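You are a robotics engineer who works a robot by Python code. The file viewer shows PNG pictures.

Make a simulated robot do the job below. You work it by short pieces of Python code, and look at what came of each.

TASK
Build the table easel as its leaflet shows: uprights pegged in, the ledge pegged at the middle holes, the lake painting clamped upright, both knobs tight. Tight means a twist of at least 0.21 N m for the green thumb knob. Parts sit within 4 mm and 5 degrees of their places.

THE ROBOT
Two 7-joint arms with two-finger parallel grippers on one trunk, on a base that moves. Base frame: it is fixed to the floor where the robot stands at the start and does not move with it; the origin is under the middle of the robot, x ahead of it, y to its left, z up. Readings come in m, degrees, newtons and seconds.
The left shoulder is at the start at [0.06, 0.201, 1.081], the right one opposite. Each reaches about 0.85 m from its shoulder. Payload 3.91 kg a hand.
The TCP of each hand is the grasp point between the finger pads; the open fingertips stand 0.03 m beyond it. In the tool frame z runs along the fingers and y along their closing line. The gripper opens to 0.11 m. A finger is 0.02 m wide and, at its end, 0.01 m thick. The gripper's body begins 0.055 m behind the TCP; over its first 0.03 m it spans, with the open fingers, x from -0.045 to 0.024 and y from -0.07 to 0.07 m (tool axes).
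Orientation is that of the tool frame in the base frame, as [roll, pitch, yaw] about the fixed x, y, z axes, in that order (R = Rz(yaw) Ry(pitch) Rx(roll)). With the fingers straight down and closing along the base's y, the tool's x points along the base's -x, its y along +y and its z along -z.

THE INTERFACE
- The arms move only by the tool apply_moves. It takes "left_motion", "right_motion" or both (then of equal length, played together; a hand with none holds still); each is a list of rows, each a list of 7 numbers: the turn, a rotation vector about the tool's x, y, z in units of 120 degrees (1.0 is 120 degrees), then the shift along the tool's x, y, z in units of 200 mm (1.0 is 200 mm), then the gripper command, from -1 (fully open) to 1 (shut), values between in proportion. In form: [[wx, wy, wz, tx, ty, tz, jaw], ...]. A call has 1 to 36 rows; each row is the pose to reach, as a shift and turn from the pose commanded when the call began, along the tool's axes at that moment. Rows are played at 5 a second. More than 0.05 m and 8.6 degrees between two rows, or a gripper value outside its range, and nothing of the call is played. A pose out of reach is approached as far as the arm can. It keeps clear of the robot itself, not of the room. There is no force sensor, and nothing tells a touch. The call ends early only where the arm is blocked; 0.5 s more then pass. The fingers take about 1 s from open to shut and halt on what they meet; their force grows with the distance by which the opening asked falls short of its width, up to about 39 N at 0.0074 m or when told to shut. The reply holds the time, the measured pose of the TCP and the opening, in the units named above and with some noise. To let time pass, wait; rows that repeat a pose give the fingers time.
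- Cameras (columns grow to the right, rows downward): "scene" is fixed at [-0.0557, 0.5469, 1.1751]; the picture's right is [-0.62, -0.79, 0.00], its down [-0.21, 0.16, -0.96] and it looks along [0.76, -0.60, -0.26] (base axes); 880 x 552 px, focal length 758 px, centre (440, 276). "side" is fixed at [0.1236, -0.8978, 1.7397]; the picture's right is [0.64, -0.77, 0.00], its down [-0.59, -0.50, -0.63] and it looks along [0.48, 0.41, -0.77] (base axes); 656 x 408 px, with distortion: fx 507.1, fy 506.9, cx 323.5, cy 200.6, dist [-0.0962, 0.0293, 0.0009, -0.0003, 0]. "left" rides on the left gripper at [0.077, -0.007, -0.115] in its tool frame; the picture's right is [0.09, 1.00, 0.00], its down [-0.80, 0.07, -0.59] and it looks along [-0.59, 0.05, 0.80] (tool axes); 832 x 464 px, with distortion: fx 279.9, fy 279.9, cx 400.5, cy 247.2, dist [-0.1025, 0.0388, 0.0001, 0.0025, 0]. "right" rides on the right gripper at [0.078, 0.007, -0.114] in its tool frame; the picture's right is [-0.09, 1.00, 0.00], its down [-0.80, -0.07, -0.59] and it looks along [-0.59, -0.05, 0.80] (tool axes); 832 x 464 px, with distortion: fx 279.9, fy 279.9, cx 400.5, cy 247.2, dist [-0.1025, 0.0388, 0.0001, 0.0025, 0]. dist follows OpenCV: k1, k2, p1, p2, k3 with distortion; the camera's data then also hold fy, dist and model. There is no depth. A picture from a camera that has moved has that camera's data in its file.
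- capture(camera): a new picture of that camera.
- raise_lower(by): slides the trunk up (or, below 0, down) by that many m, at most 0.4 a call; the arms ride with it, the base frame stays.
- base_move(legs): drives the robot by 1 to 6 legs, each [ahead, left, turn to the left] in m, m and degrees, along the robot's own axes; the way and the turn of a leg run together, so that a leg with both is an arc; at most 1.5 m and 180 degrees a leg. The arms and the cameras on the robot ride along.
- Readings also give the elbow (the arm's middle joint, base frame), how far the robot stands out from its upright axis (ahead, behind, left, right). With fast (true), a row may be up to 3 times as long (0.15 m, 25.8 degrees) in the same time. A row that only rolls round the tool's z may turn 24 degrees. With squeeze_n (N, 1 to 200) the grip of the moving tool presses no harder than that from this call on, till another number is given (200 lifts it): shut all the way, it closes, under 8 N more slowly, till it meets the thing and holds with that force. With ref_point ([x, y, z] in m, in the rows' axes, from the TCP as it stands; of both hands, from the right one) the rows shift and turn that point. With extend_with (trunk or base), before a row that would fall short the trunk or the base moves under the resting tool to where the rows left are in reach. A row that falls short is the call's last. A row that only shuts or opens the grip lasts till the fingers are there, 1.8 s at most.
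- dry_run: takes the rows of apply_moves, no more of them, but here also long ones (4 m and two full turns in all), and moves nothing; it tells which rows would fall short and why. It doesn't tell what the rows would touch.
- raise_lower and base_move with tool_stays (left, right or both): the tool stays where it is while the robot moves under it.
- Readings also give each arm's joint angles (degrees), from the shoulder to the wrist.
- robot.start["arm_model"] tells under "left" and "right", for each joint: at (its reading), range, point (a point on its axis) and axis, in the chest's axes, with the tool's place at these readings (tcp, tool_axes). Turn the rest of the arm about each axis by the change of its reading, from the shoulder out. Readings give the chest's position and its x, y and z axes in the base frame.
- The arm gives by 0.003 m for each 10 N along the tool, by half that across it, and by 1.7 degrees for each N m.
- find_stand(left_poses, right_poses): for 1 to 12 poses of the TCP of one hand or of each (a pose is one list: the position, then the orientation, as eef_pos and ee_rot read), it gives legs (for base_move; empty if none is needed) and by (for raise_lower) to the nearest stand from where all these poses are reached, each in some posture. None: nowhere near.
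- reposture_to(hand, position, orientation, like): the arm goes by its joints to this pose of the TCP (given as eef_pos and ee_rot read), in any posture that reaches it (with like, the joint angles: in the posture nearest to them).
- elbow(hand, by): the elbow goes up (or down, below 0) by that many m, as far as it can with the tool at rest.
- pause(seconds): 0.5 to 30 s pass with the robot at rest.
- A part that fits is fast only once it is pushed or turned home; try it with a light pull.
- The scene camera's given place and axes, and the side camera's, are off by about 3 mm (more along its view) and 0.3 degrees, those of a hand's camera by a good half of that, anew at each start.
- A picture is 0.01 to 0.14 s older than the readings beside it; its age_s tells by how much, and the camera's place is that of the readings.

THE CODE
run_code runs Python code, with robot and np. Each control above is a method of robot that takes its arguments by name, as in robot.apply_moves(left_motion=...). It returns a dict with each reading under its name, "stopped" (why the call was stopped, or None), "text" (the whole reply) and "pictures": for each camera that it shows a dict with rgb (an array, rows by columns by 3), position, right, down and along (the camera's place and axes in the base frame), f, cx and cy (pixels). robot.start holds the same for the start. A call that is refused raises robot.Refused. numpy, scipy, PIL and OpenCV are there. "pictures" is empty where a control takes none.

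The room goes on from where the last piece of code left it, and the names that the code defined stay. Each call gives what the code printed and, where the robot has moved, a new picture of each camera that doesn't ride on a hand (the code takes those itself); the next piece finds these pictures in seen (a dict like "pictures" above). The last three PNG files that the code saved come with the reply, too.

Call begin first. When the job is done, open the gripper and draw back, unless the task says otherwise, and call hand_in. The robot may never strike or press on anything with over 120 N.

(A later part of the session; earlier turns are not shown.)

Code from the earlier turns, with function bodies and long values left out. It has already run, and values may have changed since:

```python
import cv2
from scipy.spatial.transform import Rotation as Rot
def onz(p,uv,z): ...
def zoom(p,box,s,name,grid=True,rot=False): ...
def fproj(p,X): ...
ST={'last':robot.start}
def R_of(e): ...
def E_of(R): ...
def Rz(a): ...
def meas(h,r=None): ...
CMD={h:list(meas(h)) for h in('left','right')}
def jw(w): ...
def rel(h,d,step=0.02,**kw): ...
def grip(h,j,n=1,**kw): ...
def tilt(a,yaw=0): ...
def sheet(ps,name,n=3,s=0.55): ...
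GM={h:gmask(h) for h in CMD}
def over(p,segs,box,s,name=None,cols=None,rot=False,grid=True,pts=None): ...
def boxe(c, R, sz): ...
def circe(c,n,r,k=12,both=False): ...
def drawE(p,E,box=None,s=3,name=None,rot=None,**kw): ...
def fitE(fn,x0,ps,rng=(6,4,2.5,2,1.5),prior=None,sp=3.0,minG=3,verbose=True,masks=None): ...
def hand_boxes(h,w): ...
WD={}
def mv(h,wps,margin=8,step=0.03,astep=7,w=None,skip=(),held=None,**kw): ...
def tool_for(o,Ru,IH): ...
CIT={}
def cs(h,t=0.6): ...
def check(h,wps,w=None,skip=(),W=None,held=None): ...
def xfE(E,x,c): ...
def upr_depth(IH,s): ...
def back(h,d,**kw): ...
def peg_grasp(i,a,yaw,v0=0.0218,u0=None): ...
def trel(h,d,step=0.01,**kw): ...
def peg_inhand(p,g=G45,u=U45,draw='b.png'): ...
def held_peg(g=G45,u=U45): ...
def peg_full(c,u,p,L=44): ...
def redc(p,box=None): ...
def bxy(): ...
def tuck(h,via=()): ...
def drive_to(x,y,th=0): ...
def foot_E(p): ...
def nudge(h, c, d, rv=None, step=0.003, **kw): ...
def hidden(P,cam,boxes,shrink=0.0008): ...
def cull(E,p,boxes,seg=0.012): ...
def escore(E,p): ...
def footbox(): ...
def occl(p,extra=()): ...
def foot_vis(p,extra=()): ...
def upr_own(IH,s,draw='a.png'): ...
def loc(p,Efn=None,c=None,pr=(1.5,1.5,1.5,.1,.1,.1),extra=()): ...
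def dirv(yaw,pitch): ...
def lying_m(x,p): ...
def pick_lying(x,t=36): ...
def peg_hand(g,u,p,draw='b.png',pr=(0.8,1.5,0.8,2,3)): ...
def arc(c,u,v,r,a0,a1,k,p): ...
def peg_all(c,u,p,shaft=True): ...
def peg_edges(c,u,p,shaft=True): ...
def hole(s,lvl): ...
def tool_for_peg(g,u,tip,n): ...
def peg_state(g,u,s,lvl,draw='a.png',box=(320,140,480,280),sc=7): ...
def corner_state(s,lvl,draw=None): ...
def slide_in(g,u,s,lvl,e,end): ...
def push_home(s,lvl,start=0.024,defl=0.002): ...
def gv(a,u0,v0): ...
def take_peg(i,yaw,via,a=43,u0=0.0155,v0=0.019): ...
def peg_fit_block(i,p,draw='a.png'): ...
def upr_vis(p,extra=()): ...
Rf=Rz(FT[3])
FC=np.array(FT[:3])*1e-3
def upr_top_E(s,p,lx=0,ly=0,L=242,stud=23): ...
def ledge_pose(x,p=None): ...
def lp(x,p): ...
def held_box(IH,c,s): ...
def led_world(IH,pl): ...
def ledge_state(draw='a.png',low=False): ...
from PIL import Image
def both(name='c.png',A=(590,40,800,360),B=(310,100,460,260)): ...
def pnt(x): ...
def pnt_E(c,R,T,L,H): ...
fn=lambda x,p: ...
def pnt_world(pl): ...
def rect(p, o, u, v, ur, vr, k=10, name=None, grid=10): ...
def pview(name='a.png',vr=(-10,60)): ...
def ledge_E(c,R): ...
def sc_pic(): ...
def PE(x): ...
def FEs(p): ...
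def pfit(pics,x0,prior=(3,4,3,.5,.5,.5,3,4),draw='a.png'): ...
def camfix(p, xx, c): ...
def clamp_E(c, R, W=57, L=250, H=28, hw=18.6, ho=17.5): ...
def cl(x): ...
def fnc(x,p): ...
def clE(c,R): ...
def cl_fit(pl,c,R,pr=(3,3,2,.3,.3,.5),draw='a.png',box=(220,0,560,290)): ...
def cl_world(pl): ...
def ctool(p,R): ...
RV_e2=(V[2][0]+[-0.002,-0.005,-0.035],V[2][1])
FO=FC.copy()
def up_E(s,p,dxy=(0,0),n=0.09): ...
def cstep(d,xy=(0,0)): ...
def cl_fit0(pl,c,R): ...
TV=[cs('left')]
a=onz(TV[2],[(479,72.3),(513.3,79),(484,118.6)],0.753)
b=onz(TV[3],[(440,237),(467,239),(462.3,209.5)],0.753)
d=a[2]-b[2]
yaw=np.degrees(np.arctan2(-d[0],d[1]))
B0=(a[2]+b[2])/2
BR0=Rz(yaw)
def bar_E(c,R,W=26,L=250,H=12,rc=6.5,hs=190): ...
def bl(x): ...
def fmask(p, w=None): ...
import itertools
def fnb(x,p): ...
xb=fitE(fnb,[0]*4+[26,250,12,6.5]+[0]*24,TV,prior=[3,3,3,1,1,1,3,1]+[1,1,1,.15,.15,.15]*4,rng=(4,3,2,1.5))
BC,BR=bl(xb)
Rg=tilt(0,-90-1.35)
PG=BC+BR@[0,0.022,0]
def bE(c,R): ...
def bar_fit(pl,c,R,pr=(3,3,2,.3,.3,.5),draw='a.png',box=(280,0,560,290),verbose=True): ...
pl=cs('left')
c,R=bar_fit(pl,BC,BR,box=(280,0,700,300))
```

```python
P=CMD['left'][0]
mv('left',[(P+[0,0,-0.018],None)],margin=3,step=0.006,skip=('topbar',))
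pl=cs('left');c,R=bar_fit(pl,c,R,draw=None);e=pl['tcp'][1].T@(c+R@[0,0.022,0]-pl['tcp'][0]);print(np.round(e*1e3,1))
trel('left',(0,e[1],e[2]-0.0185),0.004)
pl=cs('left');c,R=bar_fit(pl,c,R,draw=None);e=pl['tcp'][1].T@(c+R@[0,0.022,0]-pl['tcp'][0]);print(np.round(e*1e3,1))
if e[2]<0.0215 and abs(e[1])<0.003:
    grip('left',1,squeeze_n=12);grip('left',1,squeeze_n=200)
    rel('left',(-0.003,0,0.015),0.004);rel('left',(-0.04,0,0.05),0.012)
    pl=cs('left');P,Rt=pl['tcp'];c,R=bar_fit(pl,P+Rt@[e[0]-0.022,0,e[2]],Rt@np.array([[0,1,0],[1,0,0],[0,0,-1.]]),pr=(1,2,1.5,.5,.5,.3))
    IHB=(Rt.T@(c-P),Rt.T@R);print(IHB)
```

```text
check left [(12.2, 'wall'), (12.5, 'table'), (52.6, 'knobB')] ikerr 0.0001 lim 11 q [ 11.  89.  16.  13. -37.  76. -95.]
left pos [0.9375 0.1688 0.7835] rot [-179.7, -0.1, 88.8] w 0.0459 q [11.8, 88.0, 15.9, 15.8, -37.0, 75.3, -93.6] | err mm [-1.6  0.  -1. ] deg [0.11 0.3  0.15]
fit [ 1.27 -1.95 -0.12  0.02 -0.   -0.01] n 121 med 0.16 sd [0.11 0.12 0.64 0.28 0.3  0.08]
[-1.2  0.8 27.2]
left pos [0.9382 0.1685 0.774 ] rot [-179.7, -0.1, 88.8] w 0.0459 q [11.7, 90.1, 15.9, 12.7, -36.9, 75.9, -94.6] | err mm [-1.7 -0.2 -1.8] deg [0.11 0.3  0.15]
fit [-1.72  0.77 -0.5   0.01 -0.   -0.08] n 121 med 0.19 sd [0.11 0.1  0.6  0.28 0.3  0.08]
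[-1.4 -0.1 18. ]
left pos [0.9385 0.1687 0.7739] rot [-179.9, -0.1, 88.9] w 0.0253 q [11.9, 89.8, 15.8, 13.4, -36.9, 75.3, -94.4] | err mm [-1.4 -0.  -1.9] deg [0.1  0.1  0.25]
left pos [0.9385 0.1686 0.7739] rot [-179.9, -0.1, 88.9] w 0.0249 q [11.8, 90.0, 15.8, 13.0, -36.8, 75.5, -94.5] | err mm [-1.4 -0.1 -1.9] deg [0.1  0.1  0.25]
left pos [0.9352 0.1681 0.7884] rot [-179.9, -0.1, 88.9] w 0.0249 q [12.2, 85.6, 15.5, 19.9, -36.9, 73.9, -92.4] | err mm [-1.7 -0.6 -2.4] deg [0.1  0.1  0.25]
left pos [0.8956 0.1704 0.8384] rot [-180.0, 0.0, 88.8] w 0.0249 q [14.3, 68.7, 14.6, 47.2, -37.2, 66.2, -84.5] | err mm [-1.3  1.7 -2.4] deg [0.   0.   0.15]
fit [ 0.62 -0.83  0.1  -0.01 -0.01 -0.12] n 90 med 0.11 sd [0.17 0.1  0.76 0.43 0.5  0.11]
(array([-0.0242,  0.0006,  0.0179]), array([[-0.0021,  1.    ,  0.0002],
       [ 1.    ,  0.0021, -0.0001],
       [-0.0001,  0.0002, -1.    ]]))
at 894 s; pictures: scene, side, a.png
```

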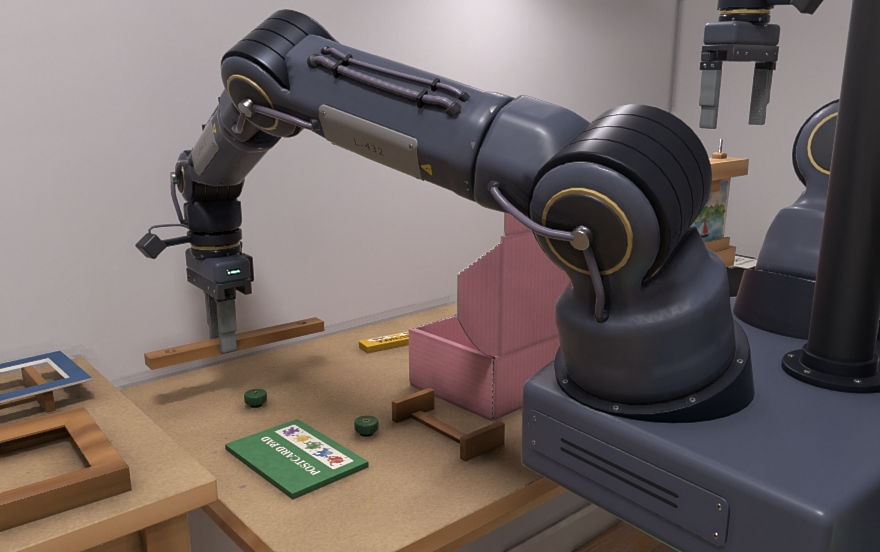

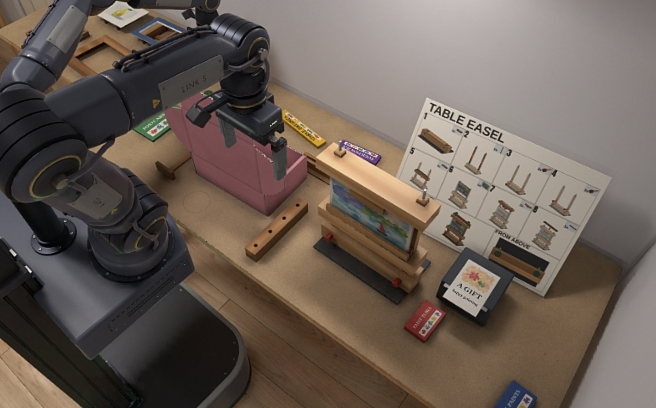

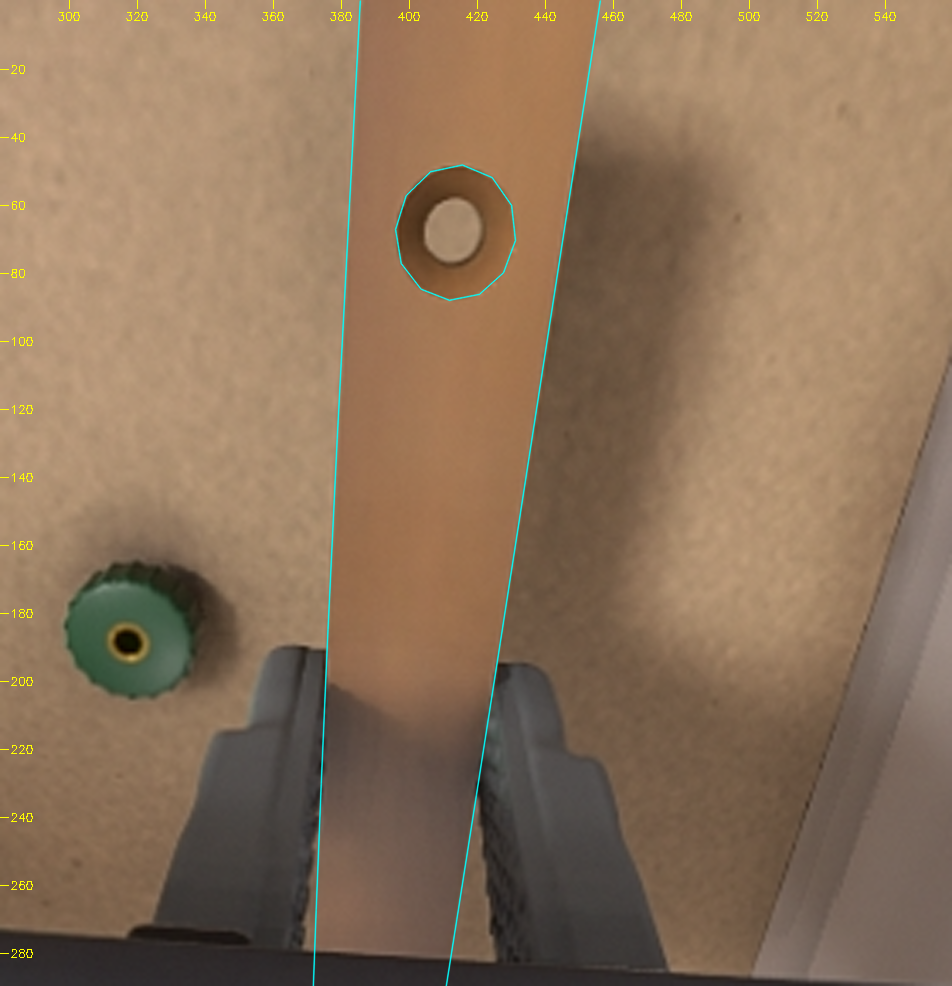

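```python
WD.pop('topbar');HB=held_box(IHB,(0,0,-0.0075),(0.026,0.25,0.015))
mv('left',[((0.80,0.19,1.0),None),((0.68,0.19,1.15),None),((0.56,0.19,1.17),tilt(0,-89.3))],margin=20,held=HB)
drive_to(0.11,-0.113);drive_to(0.11,-0.50);drive_to(0.175,-0.50)
print(CMD['left'][0],CMD['right'][0])
def btool(p,R): return tool_for(np.array(p,float),R,IHB)
mv('left',[btool((0.60,-0.40,1.15),Rf),btool((0.686,-0.5677,1.115),Rf)],margin=20,held=HB)
pl=cs('left');P,Rt=pl['tcp'];c,R=P+Rt@IHB[0],Rt@IHB[1]
WD['held']=(c-[0,0,0.0075],R,np.array([0.026,0.25,0.015]))
print(check('right',[((0.52,-0.79,1.08),R_of([168,45,-140])),((0.65,-0.83,1.02),R_of([160,52,-138])),RV_e2]))
```

```text
check left [(61.8, 'wall'), (65.0, 'knobB'), (65.3, 'held/knobB'), (78.1, 'held/table')] ikerr 0.0 lim 30 q [ 22. -10.  19. 104. -17.  85. -91.]
left pos [0.5581 0.1904 1.1698] rot [180.0, 0.1, 90.6] w 0.0249 q [21.8, -10.8, 18.6, 104.1, -16.5, 85.0, -91.5] | err mm [-1.9  0.4 -0.2] deg [-0.1 -0.  -0.1]
None [0.113, -0.1137, -0.2] [0.37, 0.287, 0.408, 0.383] [0.1131, -0.1163, 1.0802]
None [0.1099, -0.5024, -0.5] [0.369, 0.287, 0.409, 0.382] [0.1093, -0.4995, 1.0807]
None [0.1742, -0.4946, 0.1] [0.37, 0.287, 0.408, 0.383] [0.1771, -0.4981, 1.0793]
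[ 0.4893 -0.1927  1.1689] [ 0.4471 -0.7972  1.1305]
check left [(42.5, 'held/uL'), (42.5, 'held/uR'), (55.0, 'uL'), (72.1, 'held/lid')] ikerr 0.0 lim 20 q [-21.  51.  32.  56. -38.  95. -41.]
left pos [ 0.6846 -0.5438  1.1328] rot [179.9, 0.0, 90.7] w 0.0249 q [-21.7, 49.5, 30.3, 56.9, -36.5, 93.5, -41.2] | err mm [-0.4 -0.3 -0.2] deg [-0.01 -0.11 -0.12]
check right [(37.4, 'clamp'), (51.1, 'wallr/arm'), (59.9, 'uR'), (71.8, 'paint')] ikerr 0.0 lim 26 q [  -3.   50.  -51.   77.   76.   85. -106.]
37.4
at 908 s; pictures: scene, side
```

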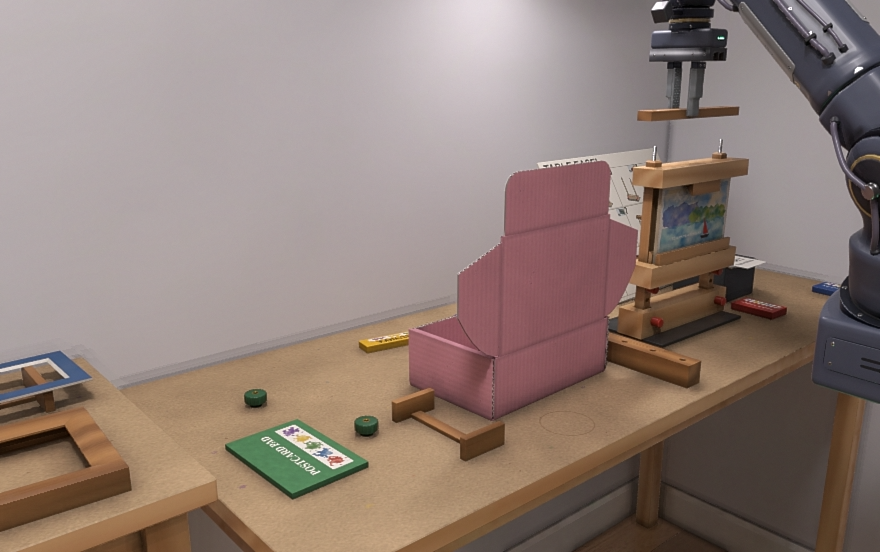

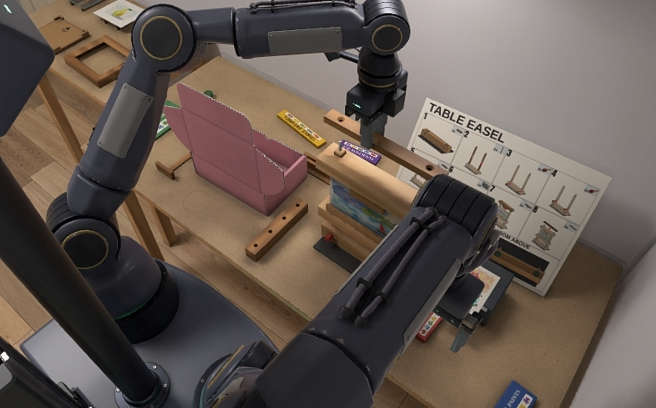

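```python
cp=RV_e2[0]+RV_e2[1]@CIT['right'][0];Rn=Rz(-8)@RV_e2[1];RV_e3=(cp+[0.006,0.015,0.012]-Rn@CIT['right'][0],Rn)
mv('right',[((0.52,-0.79,1.08),R_of([168,45,-140])),((0.65,-0.83,1.02),R_of([160,52,-138])),RV_e3],margin=20)
pr=cs('right');pl=cs('left');print(pr['position'])
rect(pr,FO+Rf@[0,-0.095,0],Rf[:,0],[0,0,1],(-45,35),(220,345),8,grid=5,name='a.png')
zoom(pl,(300,0,560,290),3.2,'b.png')
```

```text
check right [(40.9, 'clamp'), (51.1, 'wallr/arm'), (63.3, 'uR'), (75.7, 'paint')] ikerr 0.0 lim 26 q [  -5.   49.  -52.   79.   80.   79. -101.]
right pos [ 0.7726 -0.7904  1.0139] rot [151.8, 50.5, -158.2] w 0.1102 q [-5.1, 47.6, -51.2, 79.1, 78.7, 78.1, -101.3] | err mm [-1.2 -2.2 -0.4] deg [-0.18 -0.11  0.04]
[ 0.6727 -0.8812  1.0221]
at 914 s; pictures: scene, side, a.png, b.png
```

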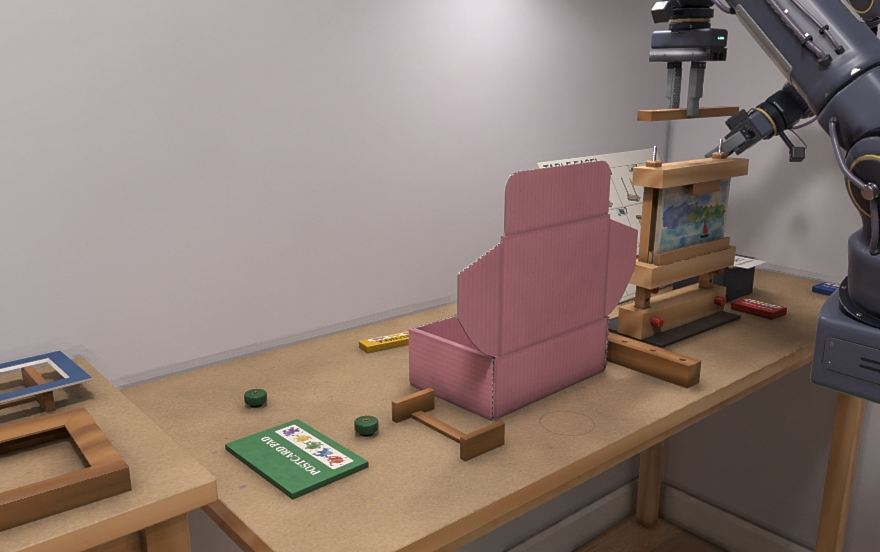

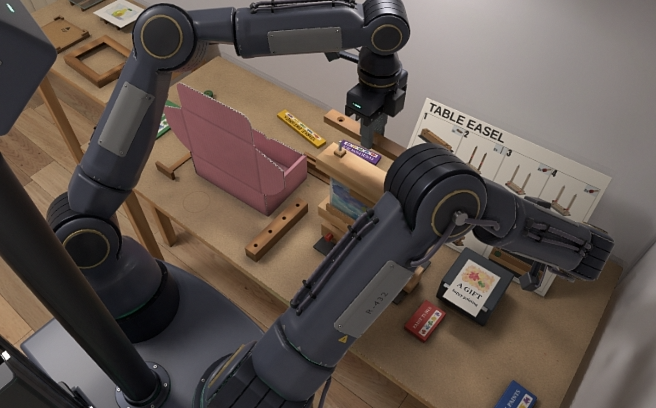

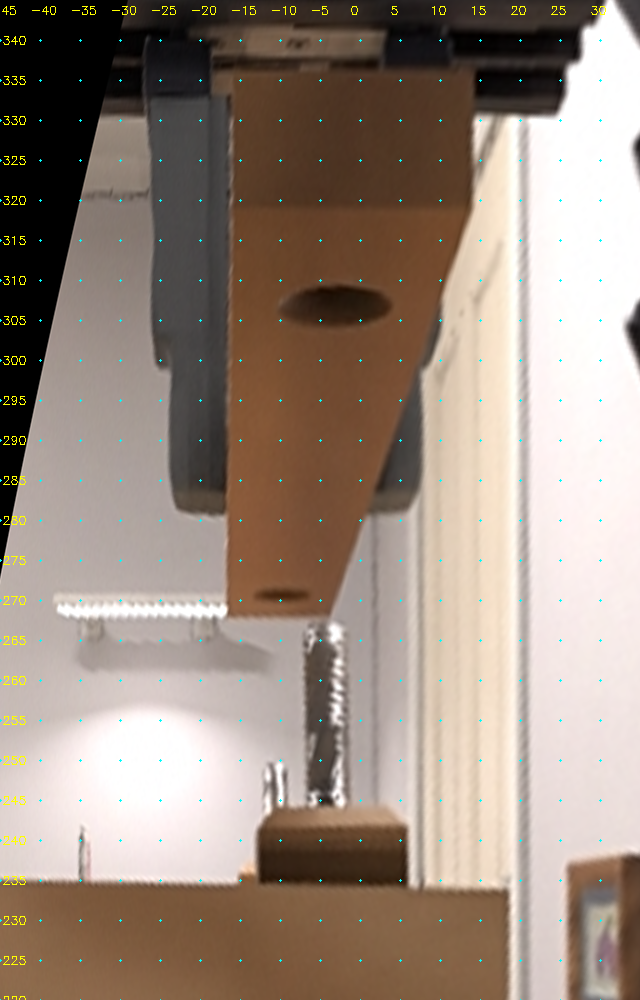

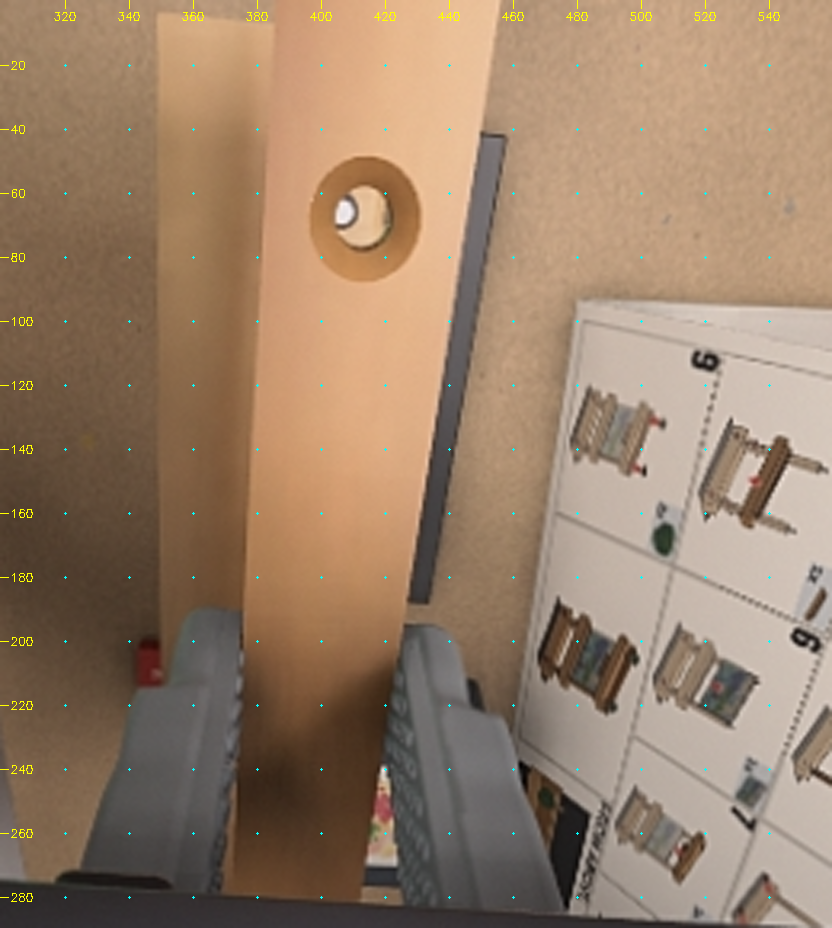

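```python
WD.pop('held')
rel('left',Rf@[-0.0014,-0.0013,-0.037],0.008)
def bview():
    pr=cs('right');pl=cs('left');P,Rt=pl['tcp'];c,R=P+Rt@IHB[0],Rt@IHB[1];print('bar',np.round(Rf.T@(c-FC)*1e3,1),np.round(np.degrees(Rot.from_matrix(R@Rf.T).as_rotvec()),2))
    a=rect(pr,FO+Rf@[0,-0.095,0],Rf[:,0],[0,0,1],(-30,25),(225,300),11,grid=5)
    b=over(pl,[],(385,35,445,102),12.3);h=min(a.shape[0],b.shape[0])
    Image.fromarray(np.hstack([a[:h],b[:h]])).save('a.png');return pl,pr
pl,pr=bview()
```

```text
left pos [ 0.6828 -0.546   1.0946] rot [-180.0, 0.0, 90.7] w 0.0249 q [-19.3, 50.5, 31.5, 62.8, -38.2, 88.0, -38.8] | err mm [-0.8 -1.2 -1.4] deg [-0.01 -0.01 -0.12]
bar [ -2.1  -0.9 285. ] [ 0.06  0.15 -0.19]
at 916 s; pictures: scene, side, a.png
```

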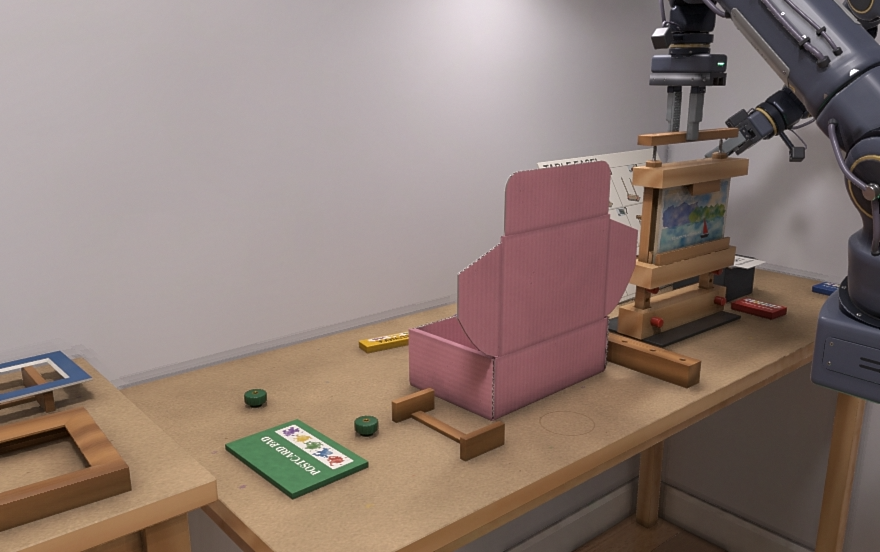

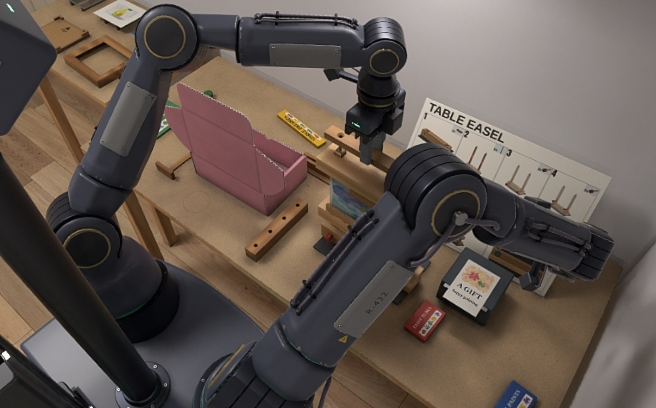

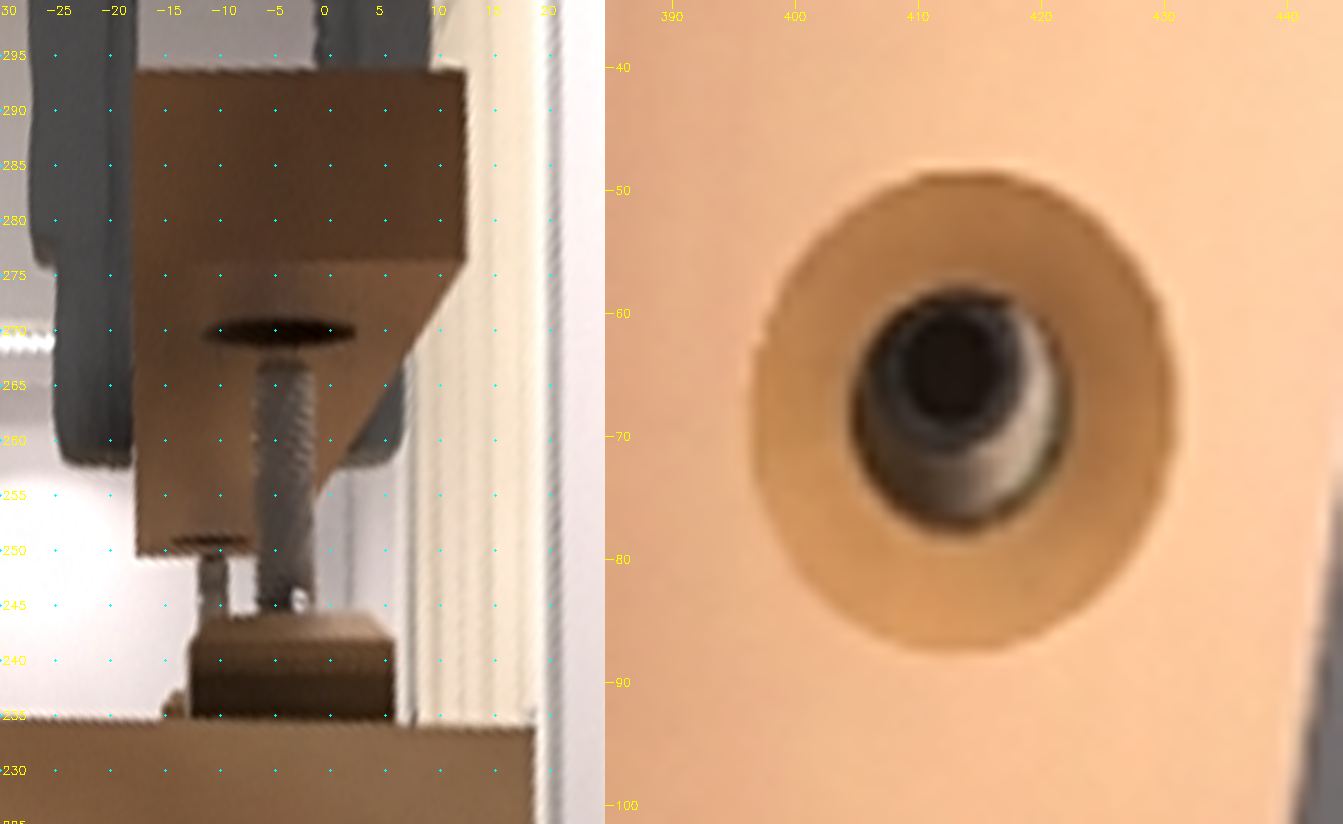

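```python
def bstep(d,xy=(0,0)):
    rel('left',Rf@[xy[0],xy[1],-d],0.0025,quiet=True)
    pl=cs('left'); e=pl['tcp'][0]-CMD['left'][0]; m=meas('left');P,Rt=pl['tcp'];c,R=P+Rt@IHB[0],Rt@IHB[1]
    print(np.round(e*1e3,1),np.round((m[0]-CMD['left'][0])*1e3,1),'bar',np.round(Rf.T@(c-FC)*1e3,1),np.round(np.degrees(Rot.from_matrix(R@Rf.T).as_rotvec()),2))
    return (e[2]+(m[0]-CMD['left'][0])[2])/2
bstep(0.005,(0.0003,0.0008))
for d in [0.004,0.004,0.004,0.004,0.003,0.002,0.002,0.0015,0.0015,0.0015]:
    if bstep(d)>0.0015: break
pl,pr=bview()
```

```text
[-1.4  0.9 -2.6] [-1.7 -0.2 -2.2] bar [ -3.6   0.4 277.9] [-0.03  0.02 -0.19]
[ 0.   1.8 -1.7] [-0.2  0.1 -2. ] bar [ -2.1   1.3 274.8] [ 0.03  0.12 -0.17]
[-0.2  0.9 -1.4] [-0.1  0.2 -0.7] bar [ -2.4   0.4 271. ] [ 0.05  0.05 -0.21]
[-0.4  1.3 -0.4] [-1.   0.9 -1.1] bar [ -2.6   0.8 268.2] [-0.09  0.07 -0.14]
[-0.8  0.7 -0.2] [-1.5 -1.7 -0.7] bar [ -3.    0.2 264.3] [ 0.02  0.17 -0.19]
[-0.4  1.6 -0.1] [-2.2  0.3 -1. ] bar [ -2.5   1.1 261.4] [-0.03  0.03 -0.1 ]
[-0.2  0.4 -0. ] [-0.7 -1.6  0.6] bar [ -2.4  -0.2 259.5] [-0.04 -0.01 -0.23]
[-1.2  1.1  0.7] [-0.8 -0.7  0.5] bar [ -3.3   0.6 258.2] [ 0.03 -0.14 -0.25]
[-1.5  1.1  2.1] [-1.1 -0.6  2. ] bar [ -3.6   0.6 258.1] [ 0.03 -0.22 -0.23]
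bar [ -3.6   0.7 258.1] [ 0.02 -0.21 -0.23]
at 929 s; pictures: scene, side, a.png
```

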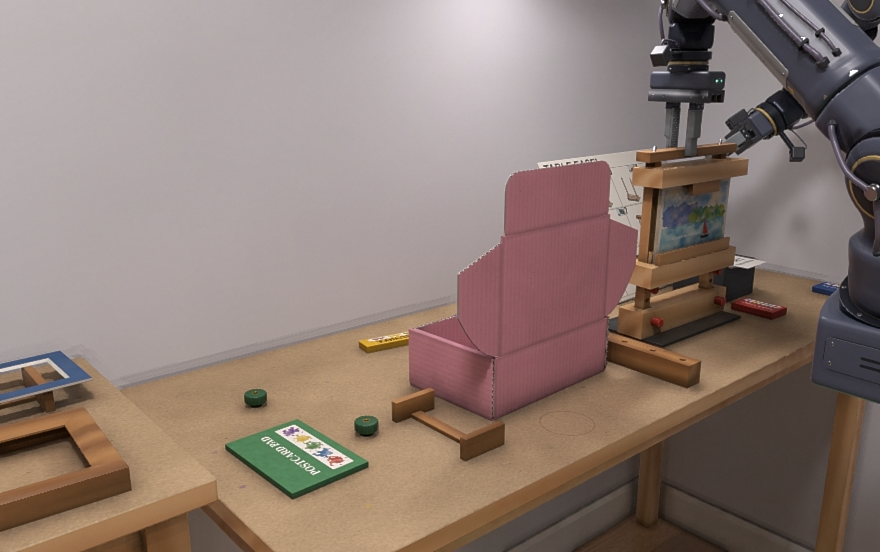

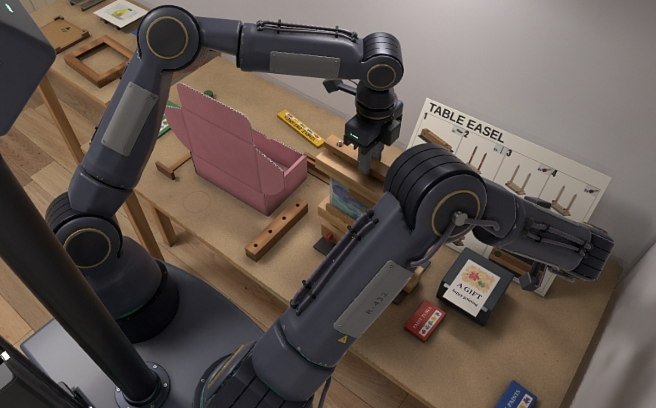

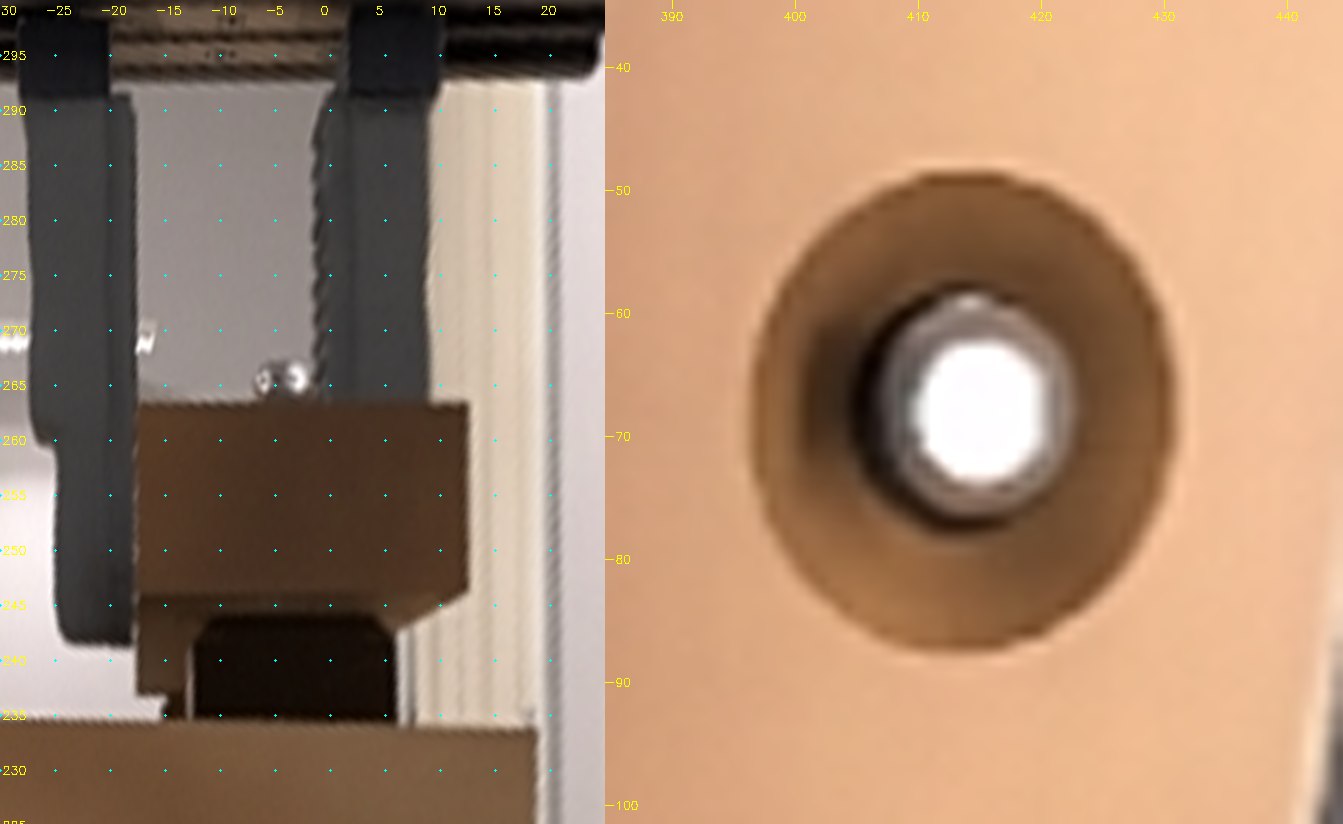

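```python
rel('left',(0,0,0.002),0.002,quiet=True)
grip('left',jw(0.05))
rel('left',(0,0,0.03),0.008,quiet=True)
WD['topbar']=(FC+Rf@[-0.002,0,0.2505],Rf,np.array([0.026,0.25,0.015]))
SV=[]
mv('left',[((0.685,-0.50,1.125),tilt(0,-89.3))],margin=10);SV.append(cs('left'))
mv('left',[((0.685,-0.69,1.125),tilt(0,-89.3))],margin=10);SV.append(cs('left'))
pr=cs('right');sheet(SV+[pr],'a.png',n=2,s=1.0)
```

```text
left pos [ 0.6828 -0.5443  1.0678] rot [180.0, 0.0, 90.6] w 0.0501 q [-18.1, 51.3, 30.6, 66.5, -38.8, 83.7, -37.8] | err mm [-1.1 -0.3 -0.7] deg [-0.01 -0.01 -0.22]
check left [(27.2, 'topbar'), (39.2, 'uL'), (48.6, 'clamp')] ikerr 0.0002 lim 24 q [-16.  45.  32.  64. -37.  91. -43.]
left pos [ 0.6832 -0.4997  1.1221] rot [180.0, 0.1, 90.6] w 0.0501 q [-15.5, 44.8, 31.3, 64.8, -36.4, 90.1, -43.1] | err mm [-1.8  0.3 -2.9] deg [-0.1 -0.  -0.1]
check left [(39.6, 'uR'), (45.7, 'topbar'), (46.3, 'uL'), (58.0, 'rightA0/arm')] ikerr 0.0002 lim 7 q [-43.  76.  28.  11. -41. 108. -44.]
left pos [ 0.6833 -0.6912  1.1229] rot [-180.0, -0.2, 90.7] w 0.0501 q [-42.3, 74.4, 26.7, 15.4, -39.3, 106.7, -42.4] | err mm [-1.7 -1.2 -2.1] deg [ 0.2  0.  -0. ]
at 936 s; pictures: scene, side, a.png
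```

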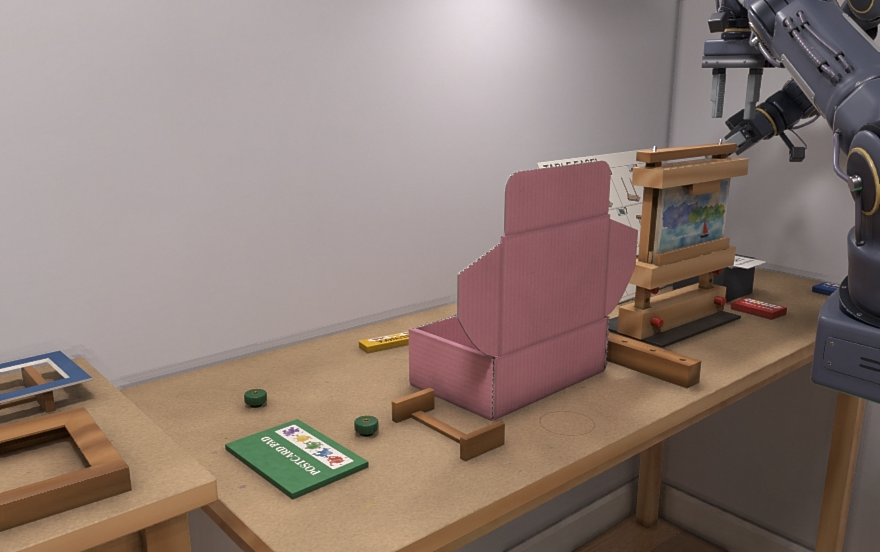

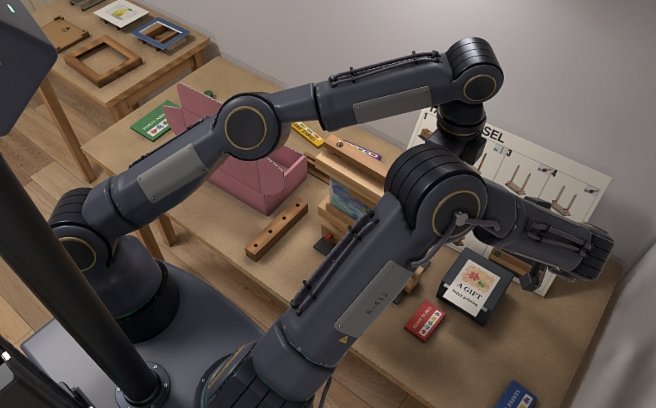

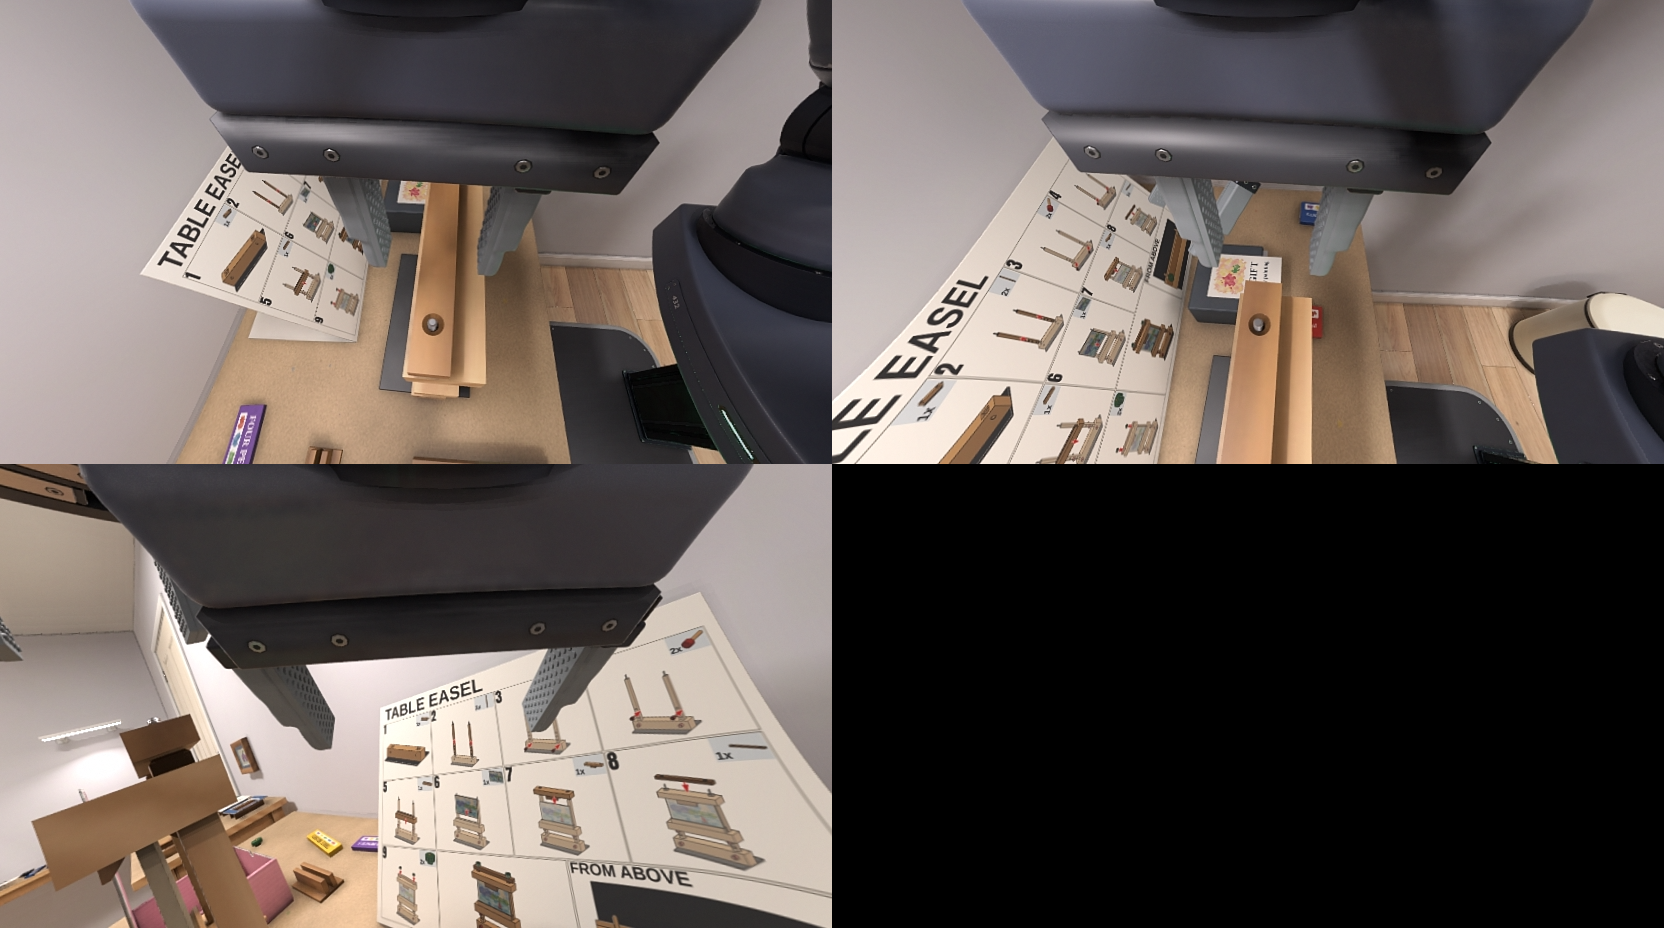

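```python
mv('left',[((0.66,-0.52,1.15),tilt(0,-80))],margin=15)
mv('right',[((0.65,-0.83,1.02),R_of([160,52,-138])),((0.52,-0.79,1.08),R_of([168,45,-140]))],margin=20)
tuck('right');tuck('left',via=[((0.58,-0.42,1.16),tilt(0,-60))])
drive_to(0.11,-0.497);drive_to(0.11,-0.11);drive_to(0.235,-0.11)
grip('left',jw(0.07),quiet=True)
mv('left',[((0.70,0.17,1.0),tilt(0,0)),((0.83,0.16,0.85),tilt(0,0))],margin=20);KV=[cs('left')]
mv('left',[((0.76,0.13,0.83),tilt(25,0))],margin=15);KV.append(cs('left'))
sheet(KV,'a.png',n=2,s=1.0)
```

```text
check left [(41.0, 'uR'), (47.4, 'topbar'), (66.4, 'uL'), (70.6, 'clamp')] ikerr 0.0001 lim 11 q [-20.  43.  29.  64. -33.  92. -32.]
left pos [ 0.6585 -0.5216  1.1478] rot [-179.8, -0.1, 99.9] w 0.0501 q [-19.6, 43.0, 30.9, 64.6, -34.3, 92.7, -30.9] | err mm [-1.5 -1.6 -2.2] deg [ 0.06  0.21 -0.1 ]
check right [(40.9, 'clamp'), (44.4, 'topbar'), (51.1, 'wallr/arm'), (63.3, 'uR')] ikerr 0.0002 lim 27 q [-37. -14. -64. 120.  19.  55. -87.]
right pos [ 0.5191 -0.7928  1.0789] rot [167.8, 44.9, -140.5] w 0.1102 q [-36.1, -13.9, -63.9, 119.5, 19.5, 56.0, -87.1] | err mm [-0.9 -2.8 -1.1] deg [ 0.04  0.17 -0.36]
check right [(135.9, 'wallr/arm'), (143.1, 'clamp'), (154.8, 'topbar'), (194.3, 'leftH5')] ikerr 0.0 lim 31 q [ -6. -17.  -5. 116. -22.  82.   5.]
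right pos [ 0.4428 -0.7965  1.1291] rot [179.9, 0.0, 179.7] w 0.1102 q [-4.6, -17.6, -4.2, 116.8, -21.5, 81.4, 4.3] | err mm [-1.3 -1.9 -0.9] deg [ 0.1 -0.  -0.3]
check left [(64.4, 'uL'), (70.6, 'topbar'), (87.1, 'lid'), (94.6, 'clamp')] ikerr 0.0 lim 23 q [ 13. -17.   8. 116. -18.  80.  -2.]
left pos [ 0.4431 -0.1946  1.1284] rot [-179.8, -0.2, 179.8] w 0.0501 q [14.5, -17.3, 8.8, 116.3, -17.5, 79.3, -3.1] | err mm [-1.   0.  -1.6] deg [-0.2  0.2 -0.2]
None [0.1126, -0.4996, 0.0] [0.313, 0.287, 0.36, 0.383] [0.1146, -0.4997, 1.0811]
None [0.1098, -0.1169, -0.0] [0.314, 0.287, 0.359, 0.384] [0.1122, -0.1188, 1.0795]
None [0.2359, -0.1151, -0.4] [0.314, 0.287, 0.36, 0.383] [0.2369, -0.1129, 1.0804]
check left [(62.9, 'knobB'), (78.0, 'table'), (137.6, 'flap4'), (137.8, 'knobA')] ikerr 0.0 lim 36 q [ 12.  58.   7.  68. -32.  56.  11.]
left pos [0.8284 0.1605 0.8502] rot [179.8, -0.3, -179.8] w 0.07 q [11.0, 57.2, 5.6, 68.6, -30.6, 55.5, 10.1] | err mm [-1.6  0.5  0.2] deg [0.2 0.3 0.2]
check left [(53.4, 'knobB'), (56.6, 'table'), (82.2, 'knobA')] ikerr 0.0002 lim 45 q [-10.  49. -25. 107. -47.  -2.  41.]
left pos [0.7583 0.1308 0.8296] rot [-179.7, 24.9, -179.8] w 0.07 q [-9.8, 49.1, -25.1, 108.2, -47.9, -2.6, 41.4] | err mm [-1.7  0.8 -0.4] deg [-0.27  0.1   0.07]
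at 959 s; pictures: scene, side, a.png
```

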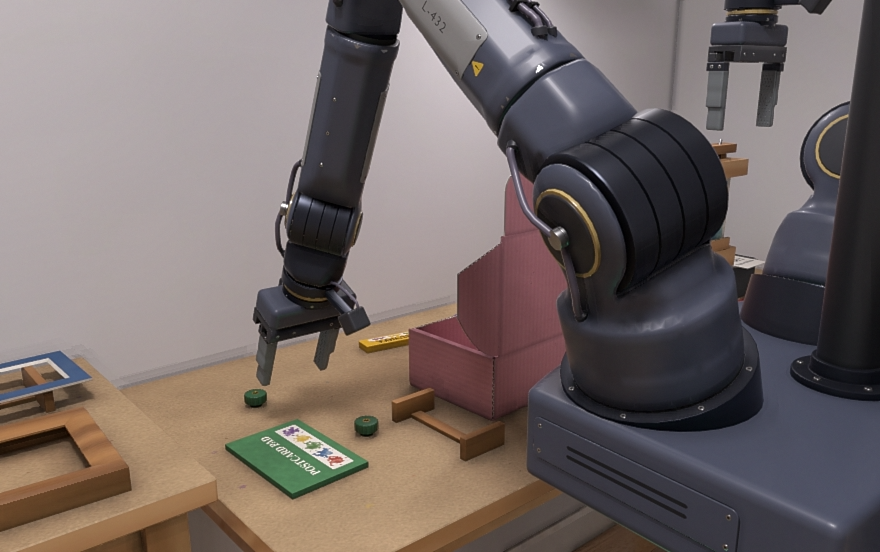

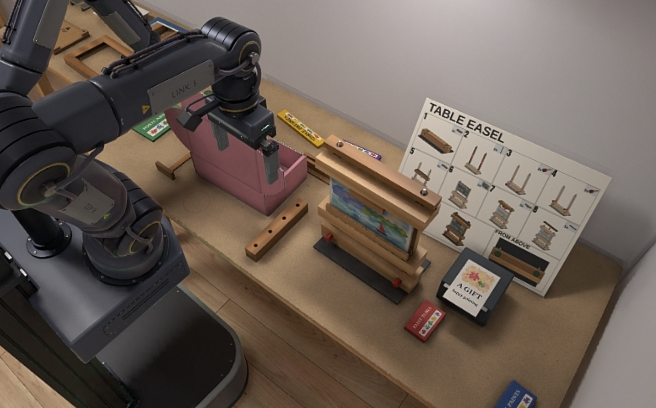

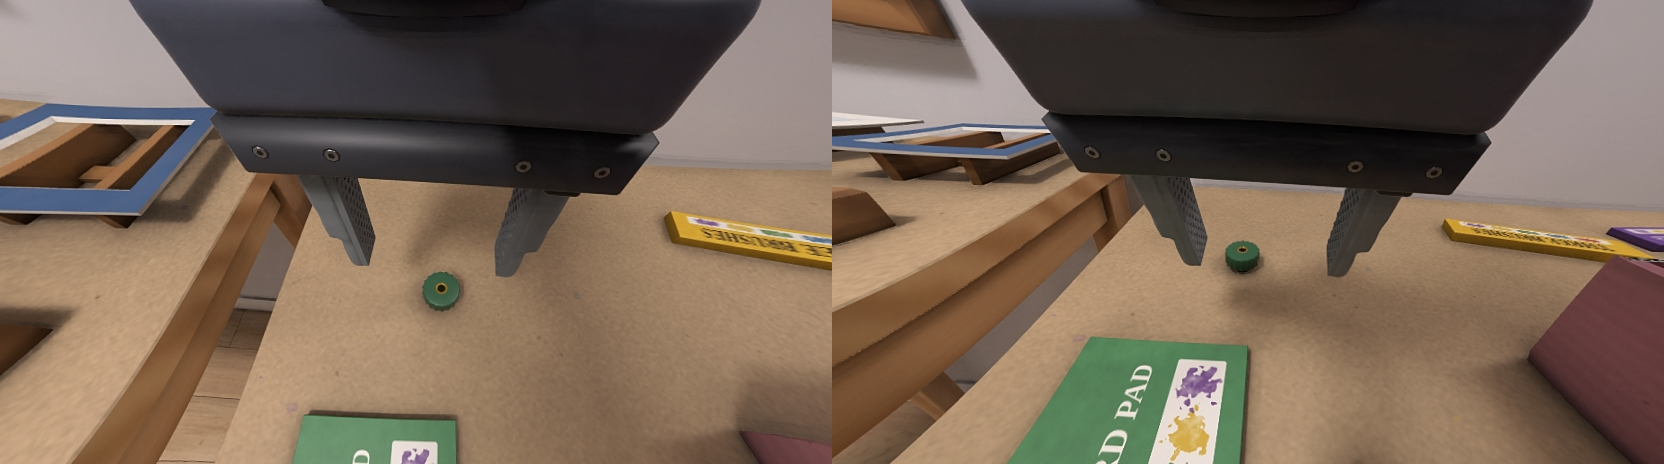

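```python
ps=sc_pic()
ims=[over(KV[0],[],(365,145,417,197),12),over(KV[1],[],(395,182,447,234),12)]
Image.fromarray(np.hstack(ims)).save('a.png')
ims=[over(ps,[],(238,382,274,414),18),over(ps,[],(348,410,384,442),18)]
Image.fromarray(np.hstack(ims)).save('b.png')
ims=[over(TV[1],[],(380,62,442,124),10),over(TV[3],[],(315,15,377,77),10),over(TV[3],[],(100,105,162,167),10)]
Image.fromarray(np.hstack(ims)).save('c.png')
```

```text
at 959 s; pictures: a.png, b.png, c.png
```

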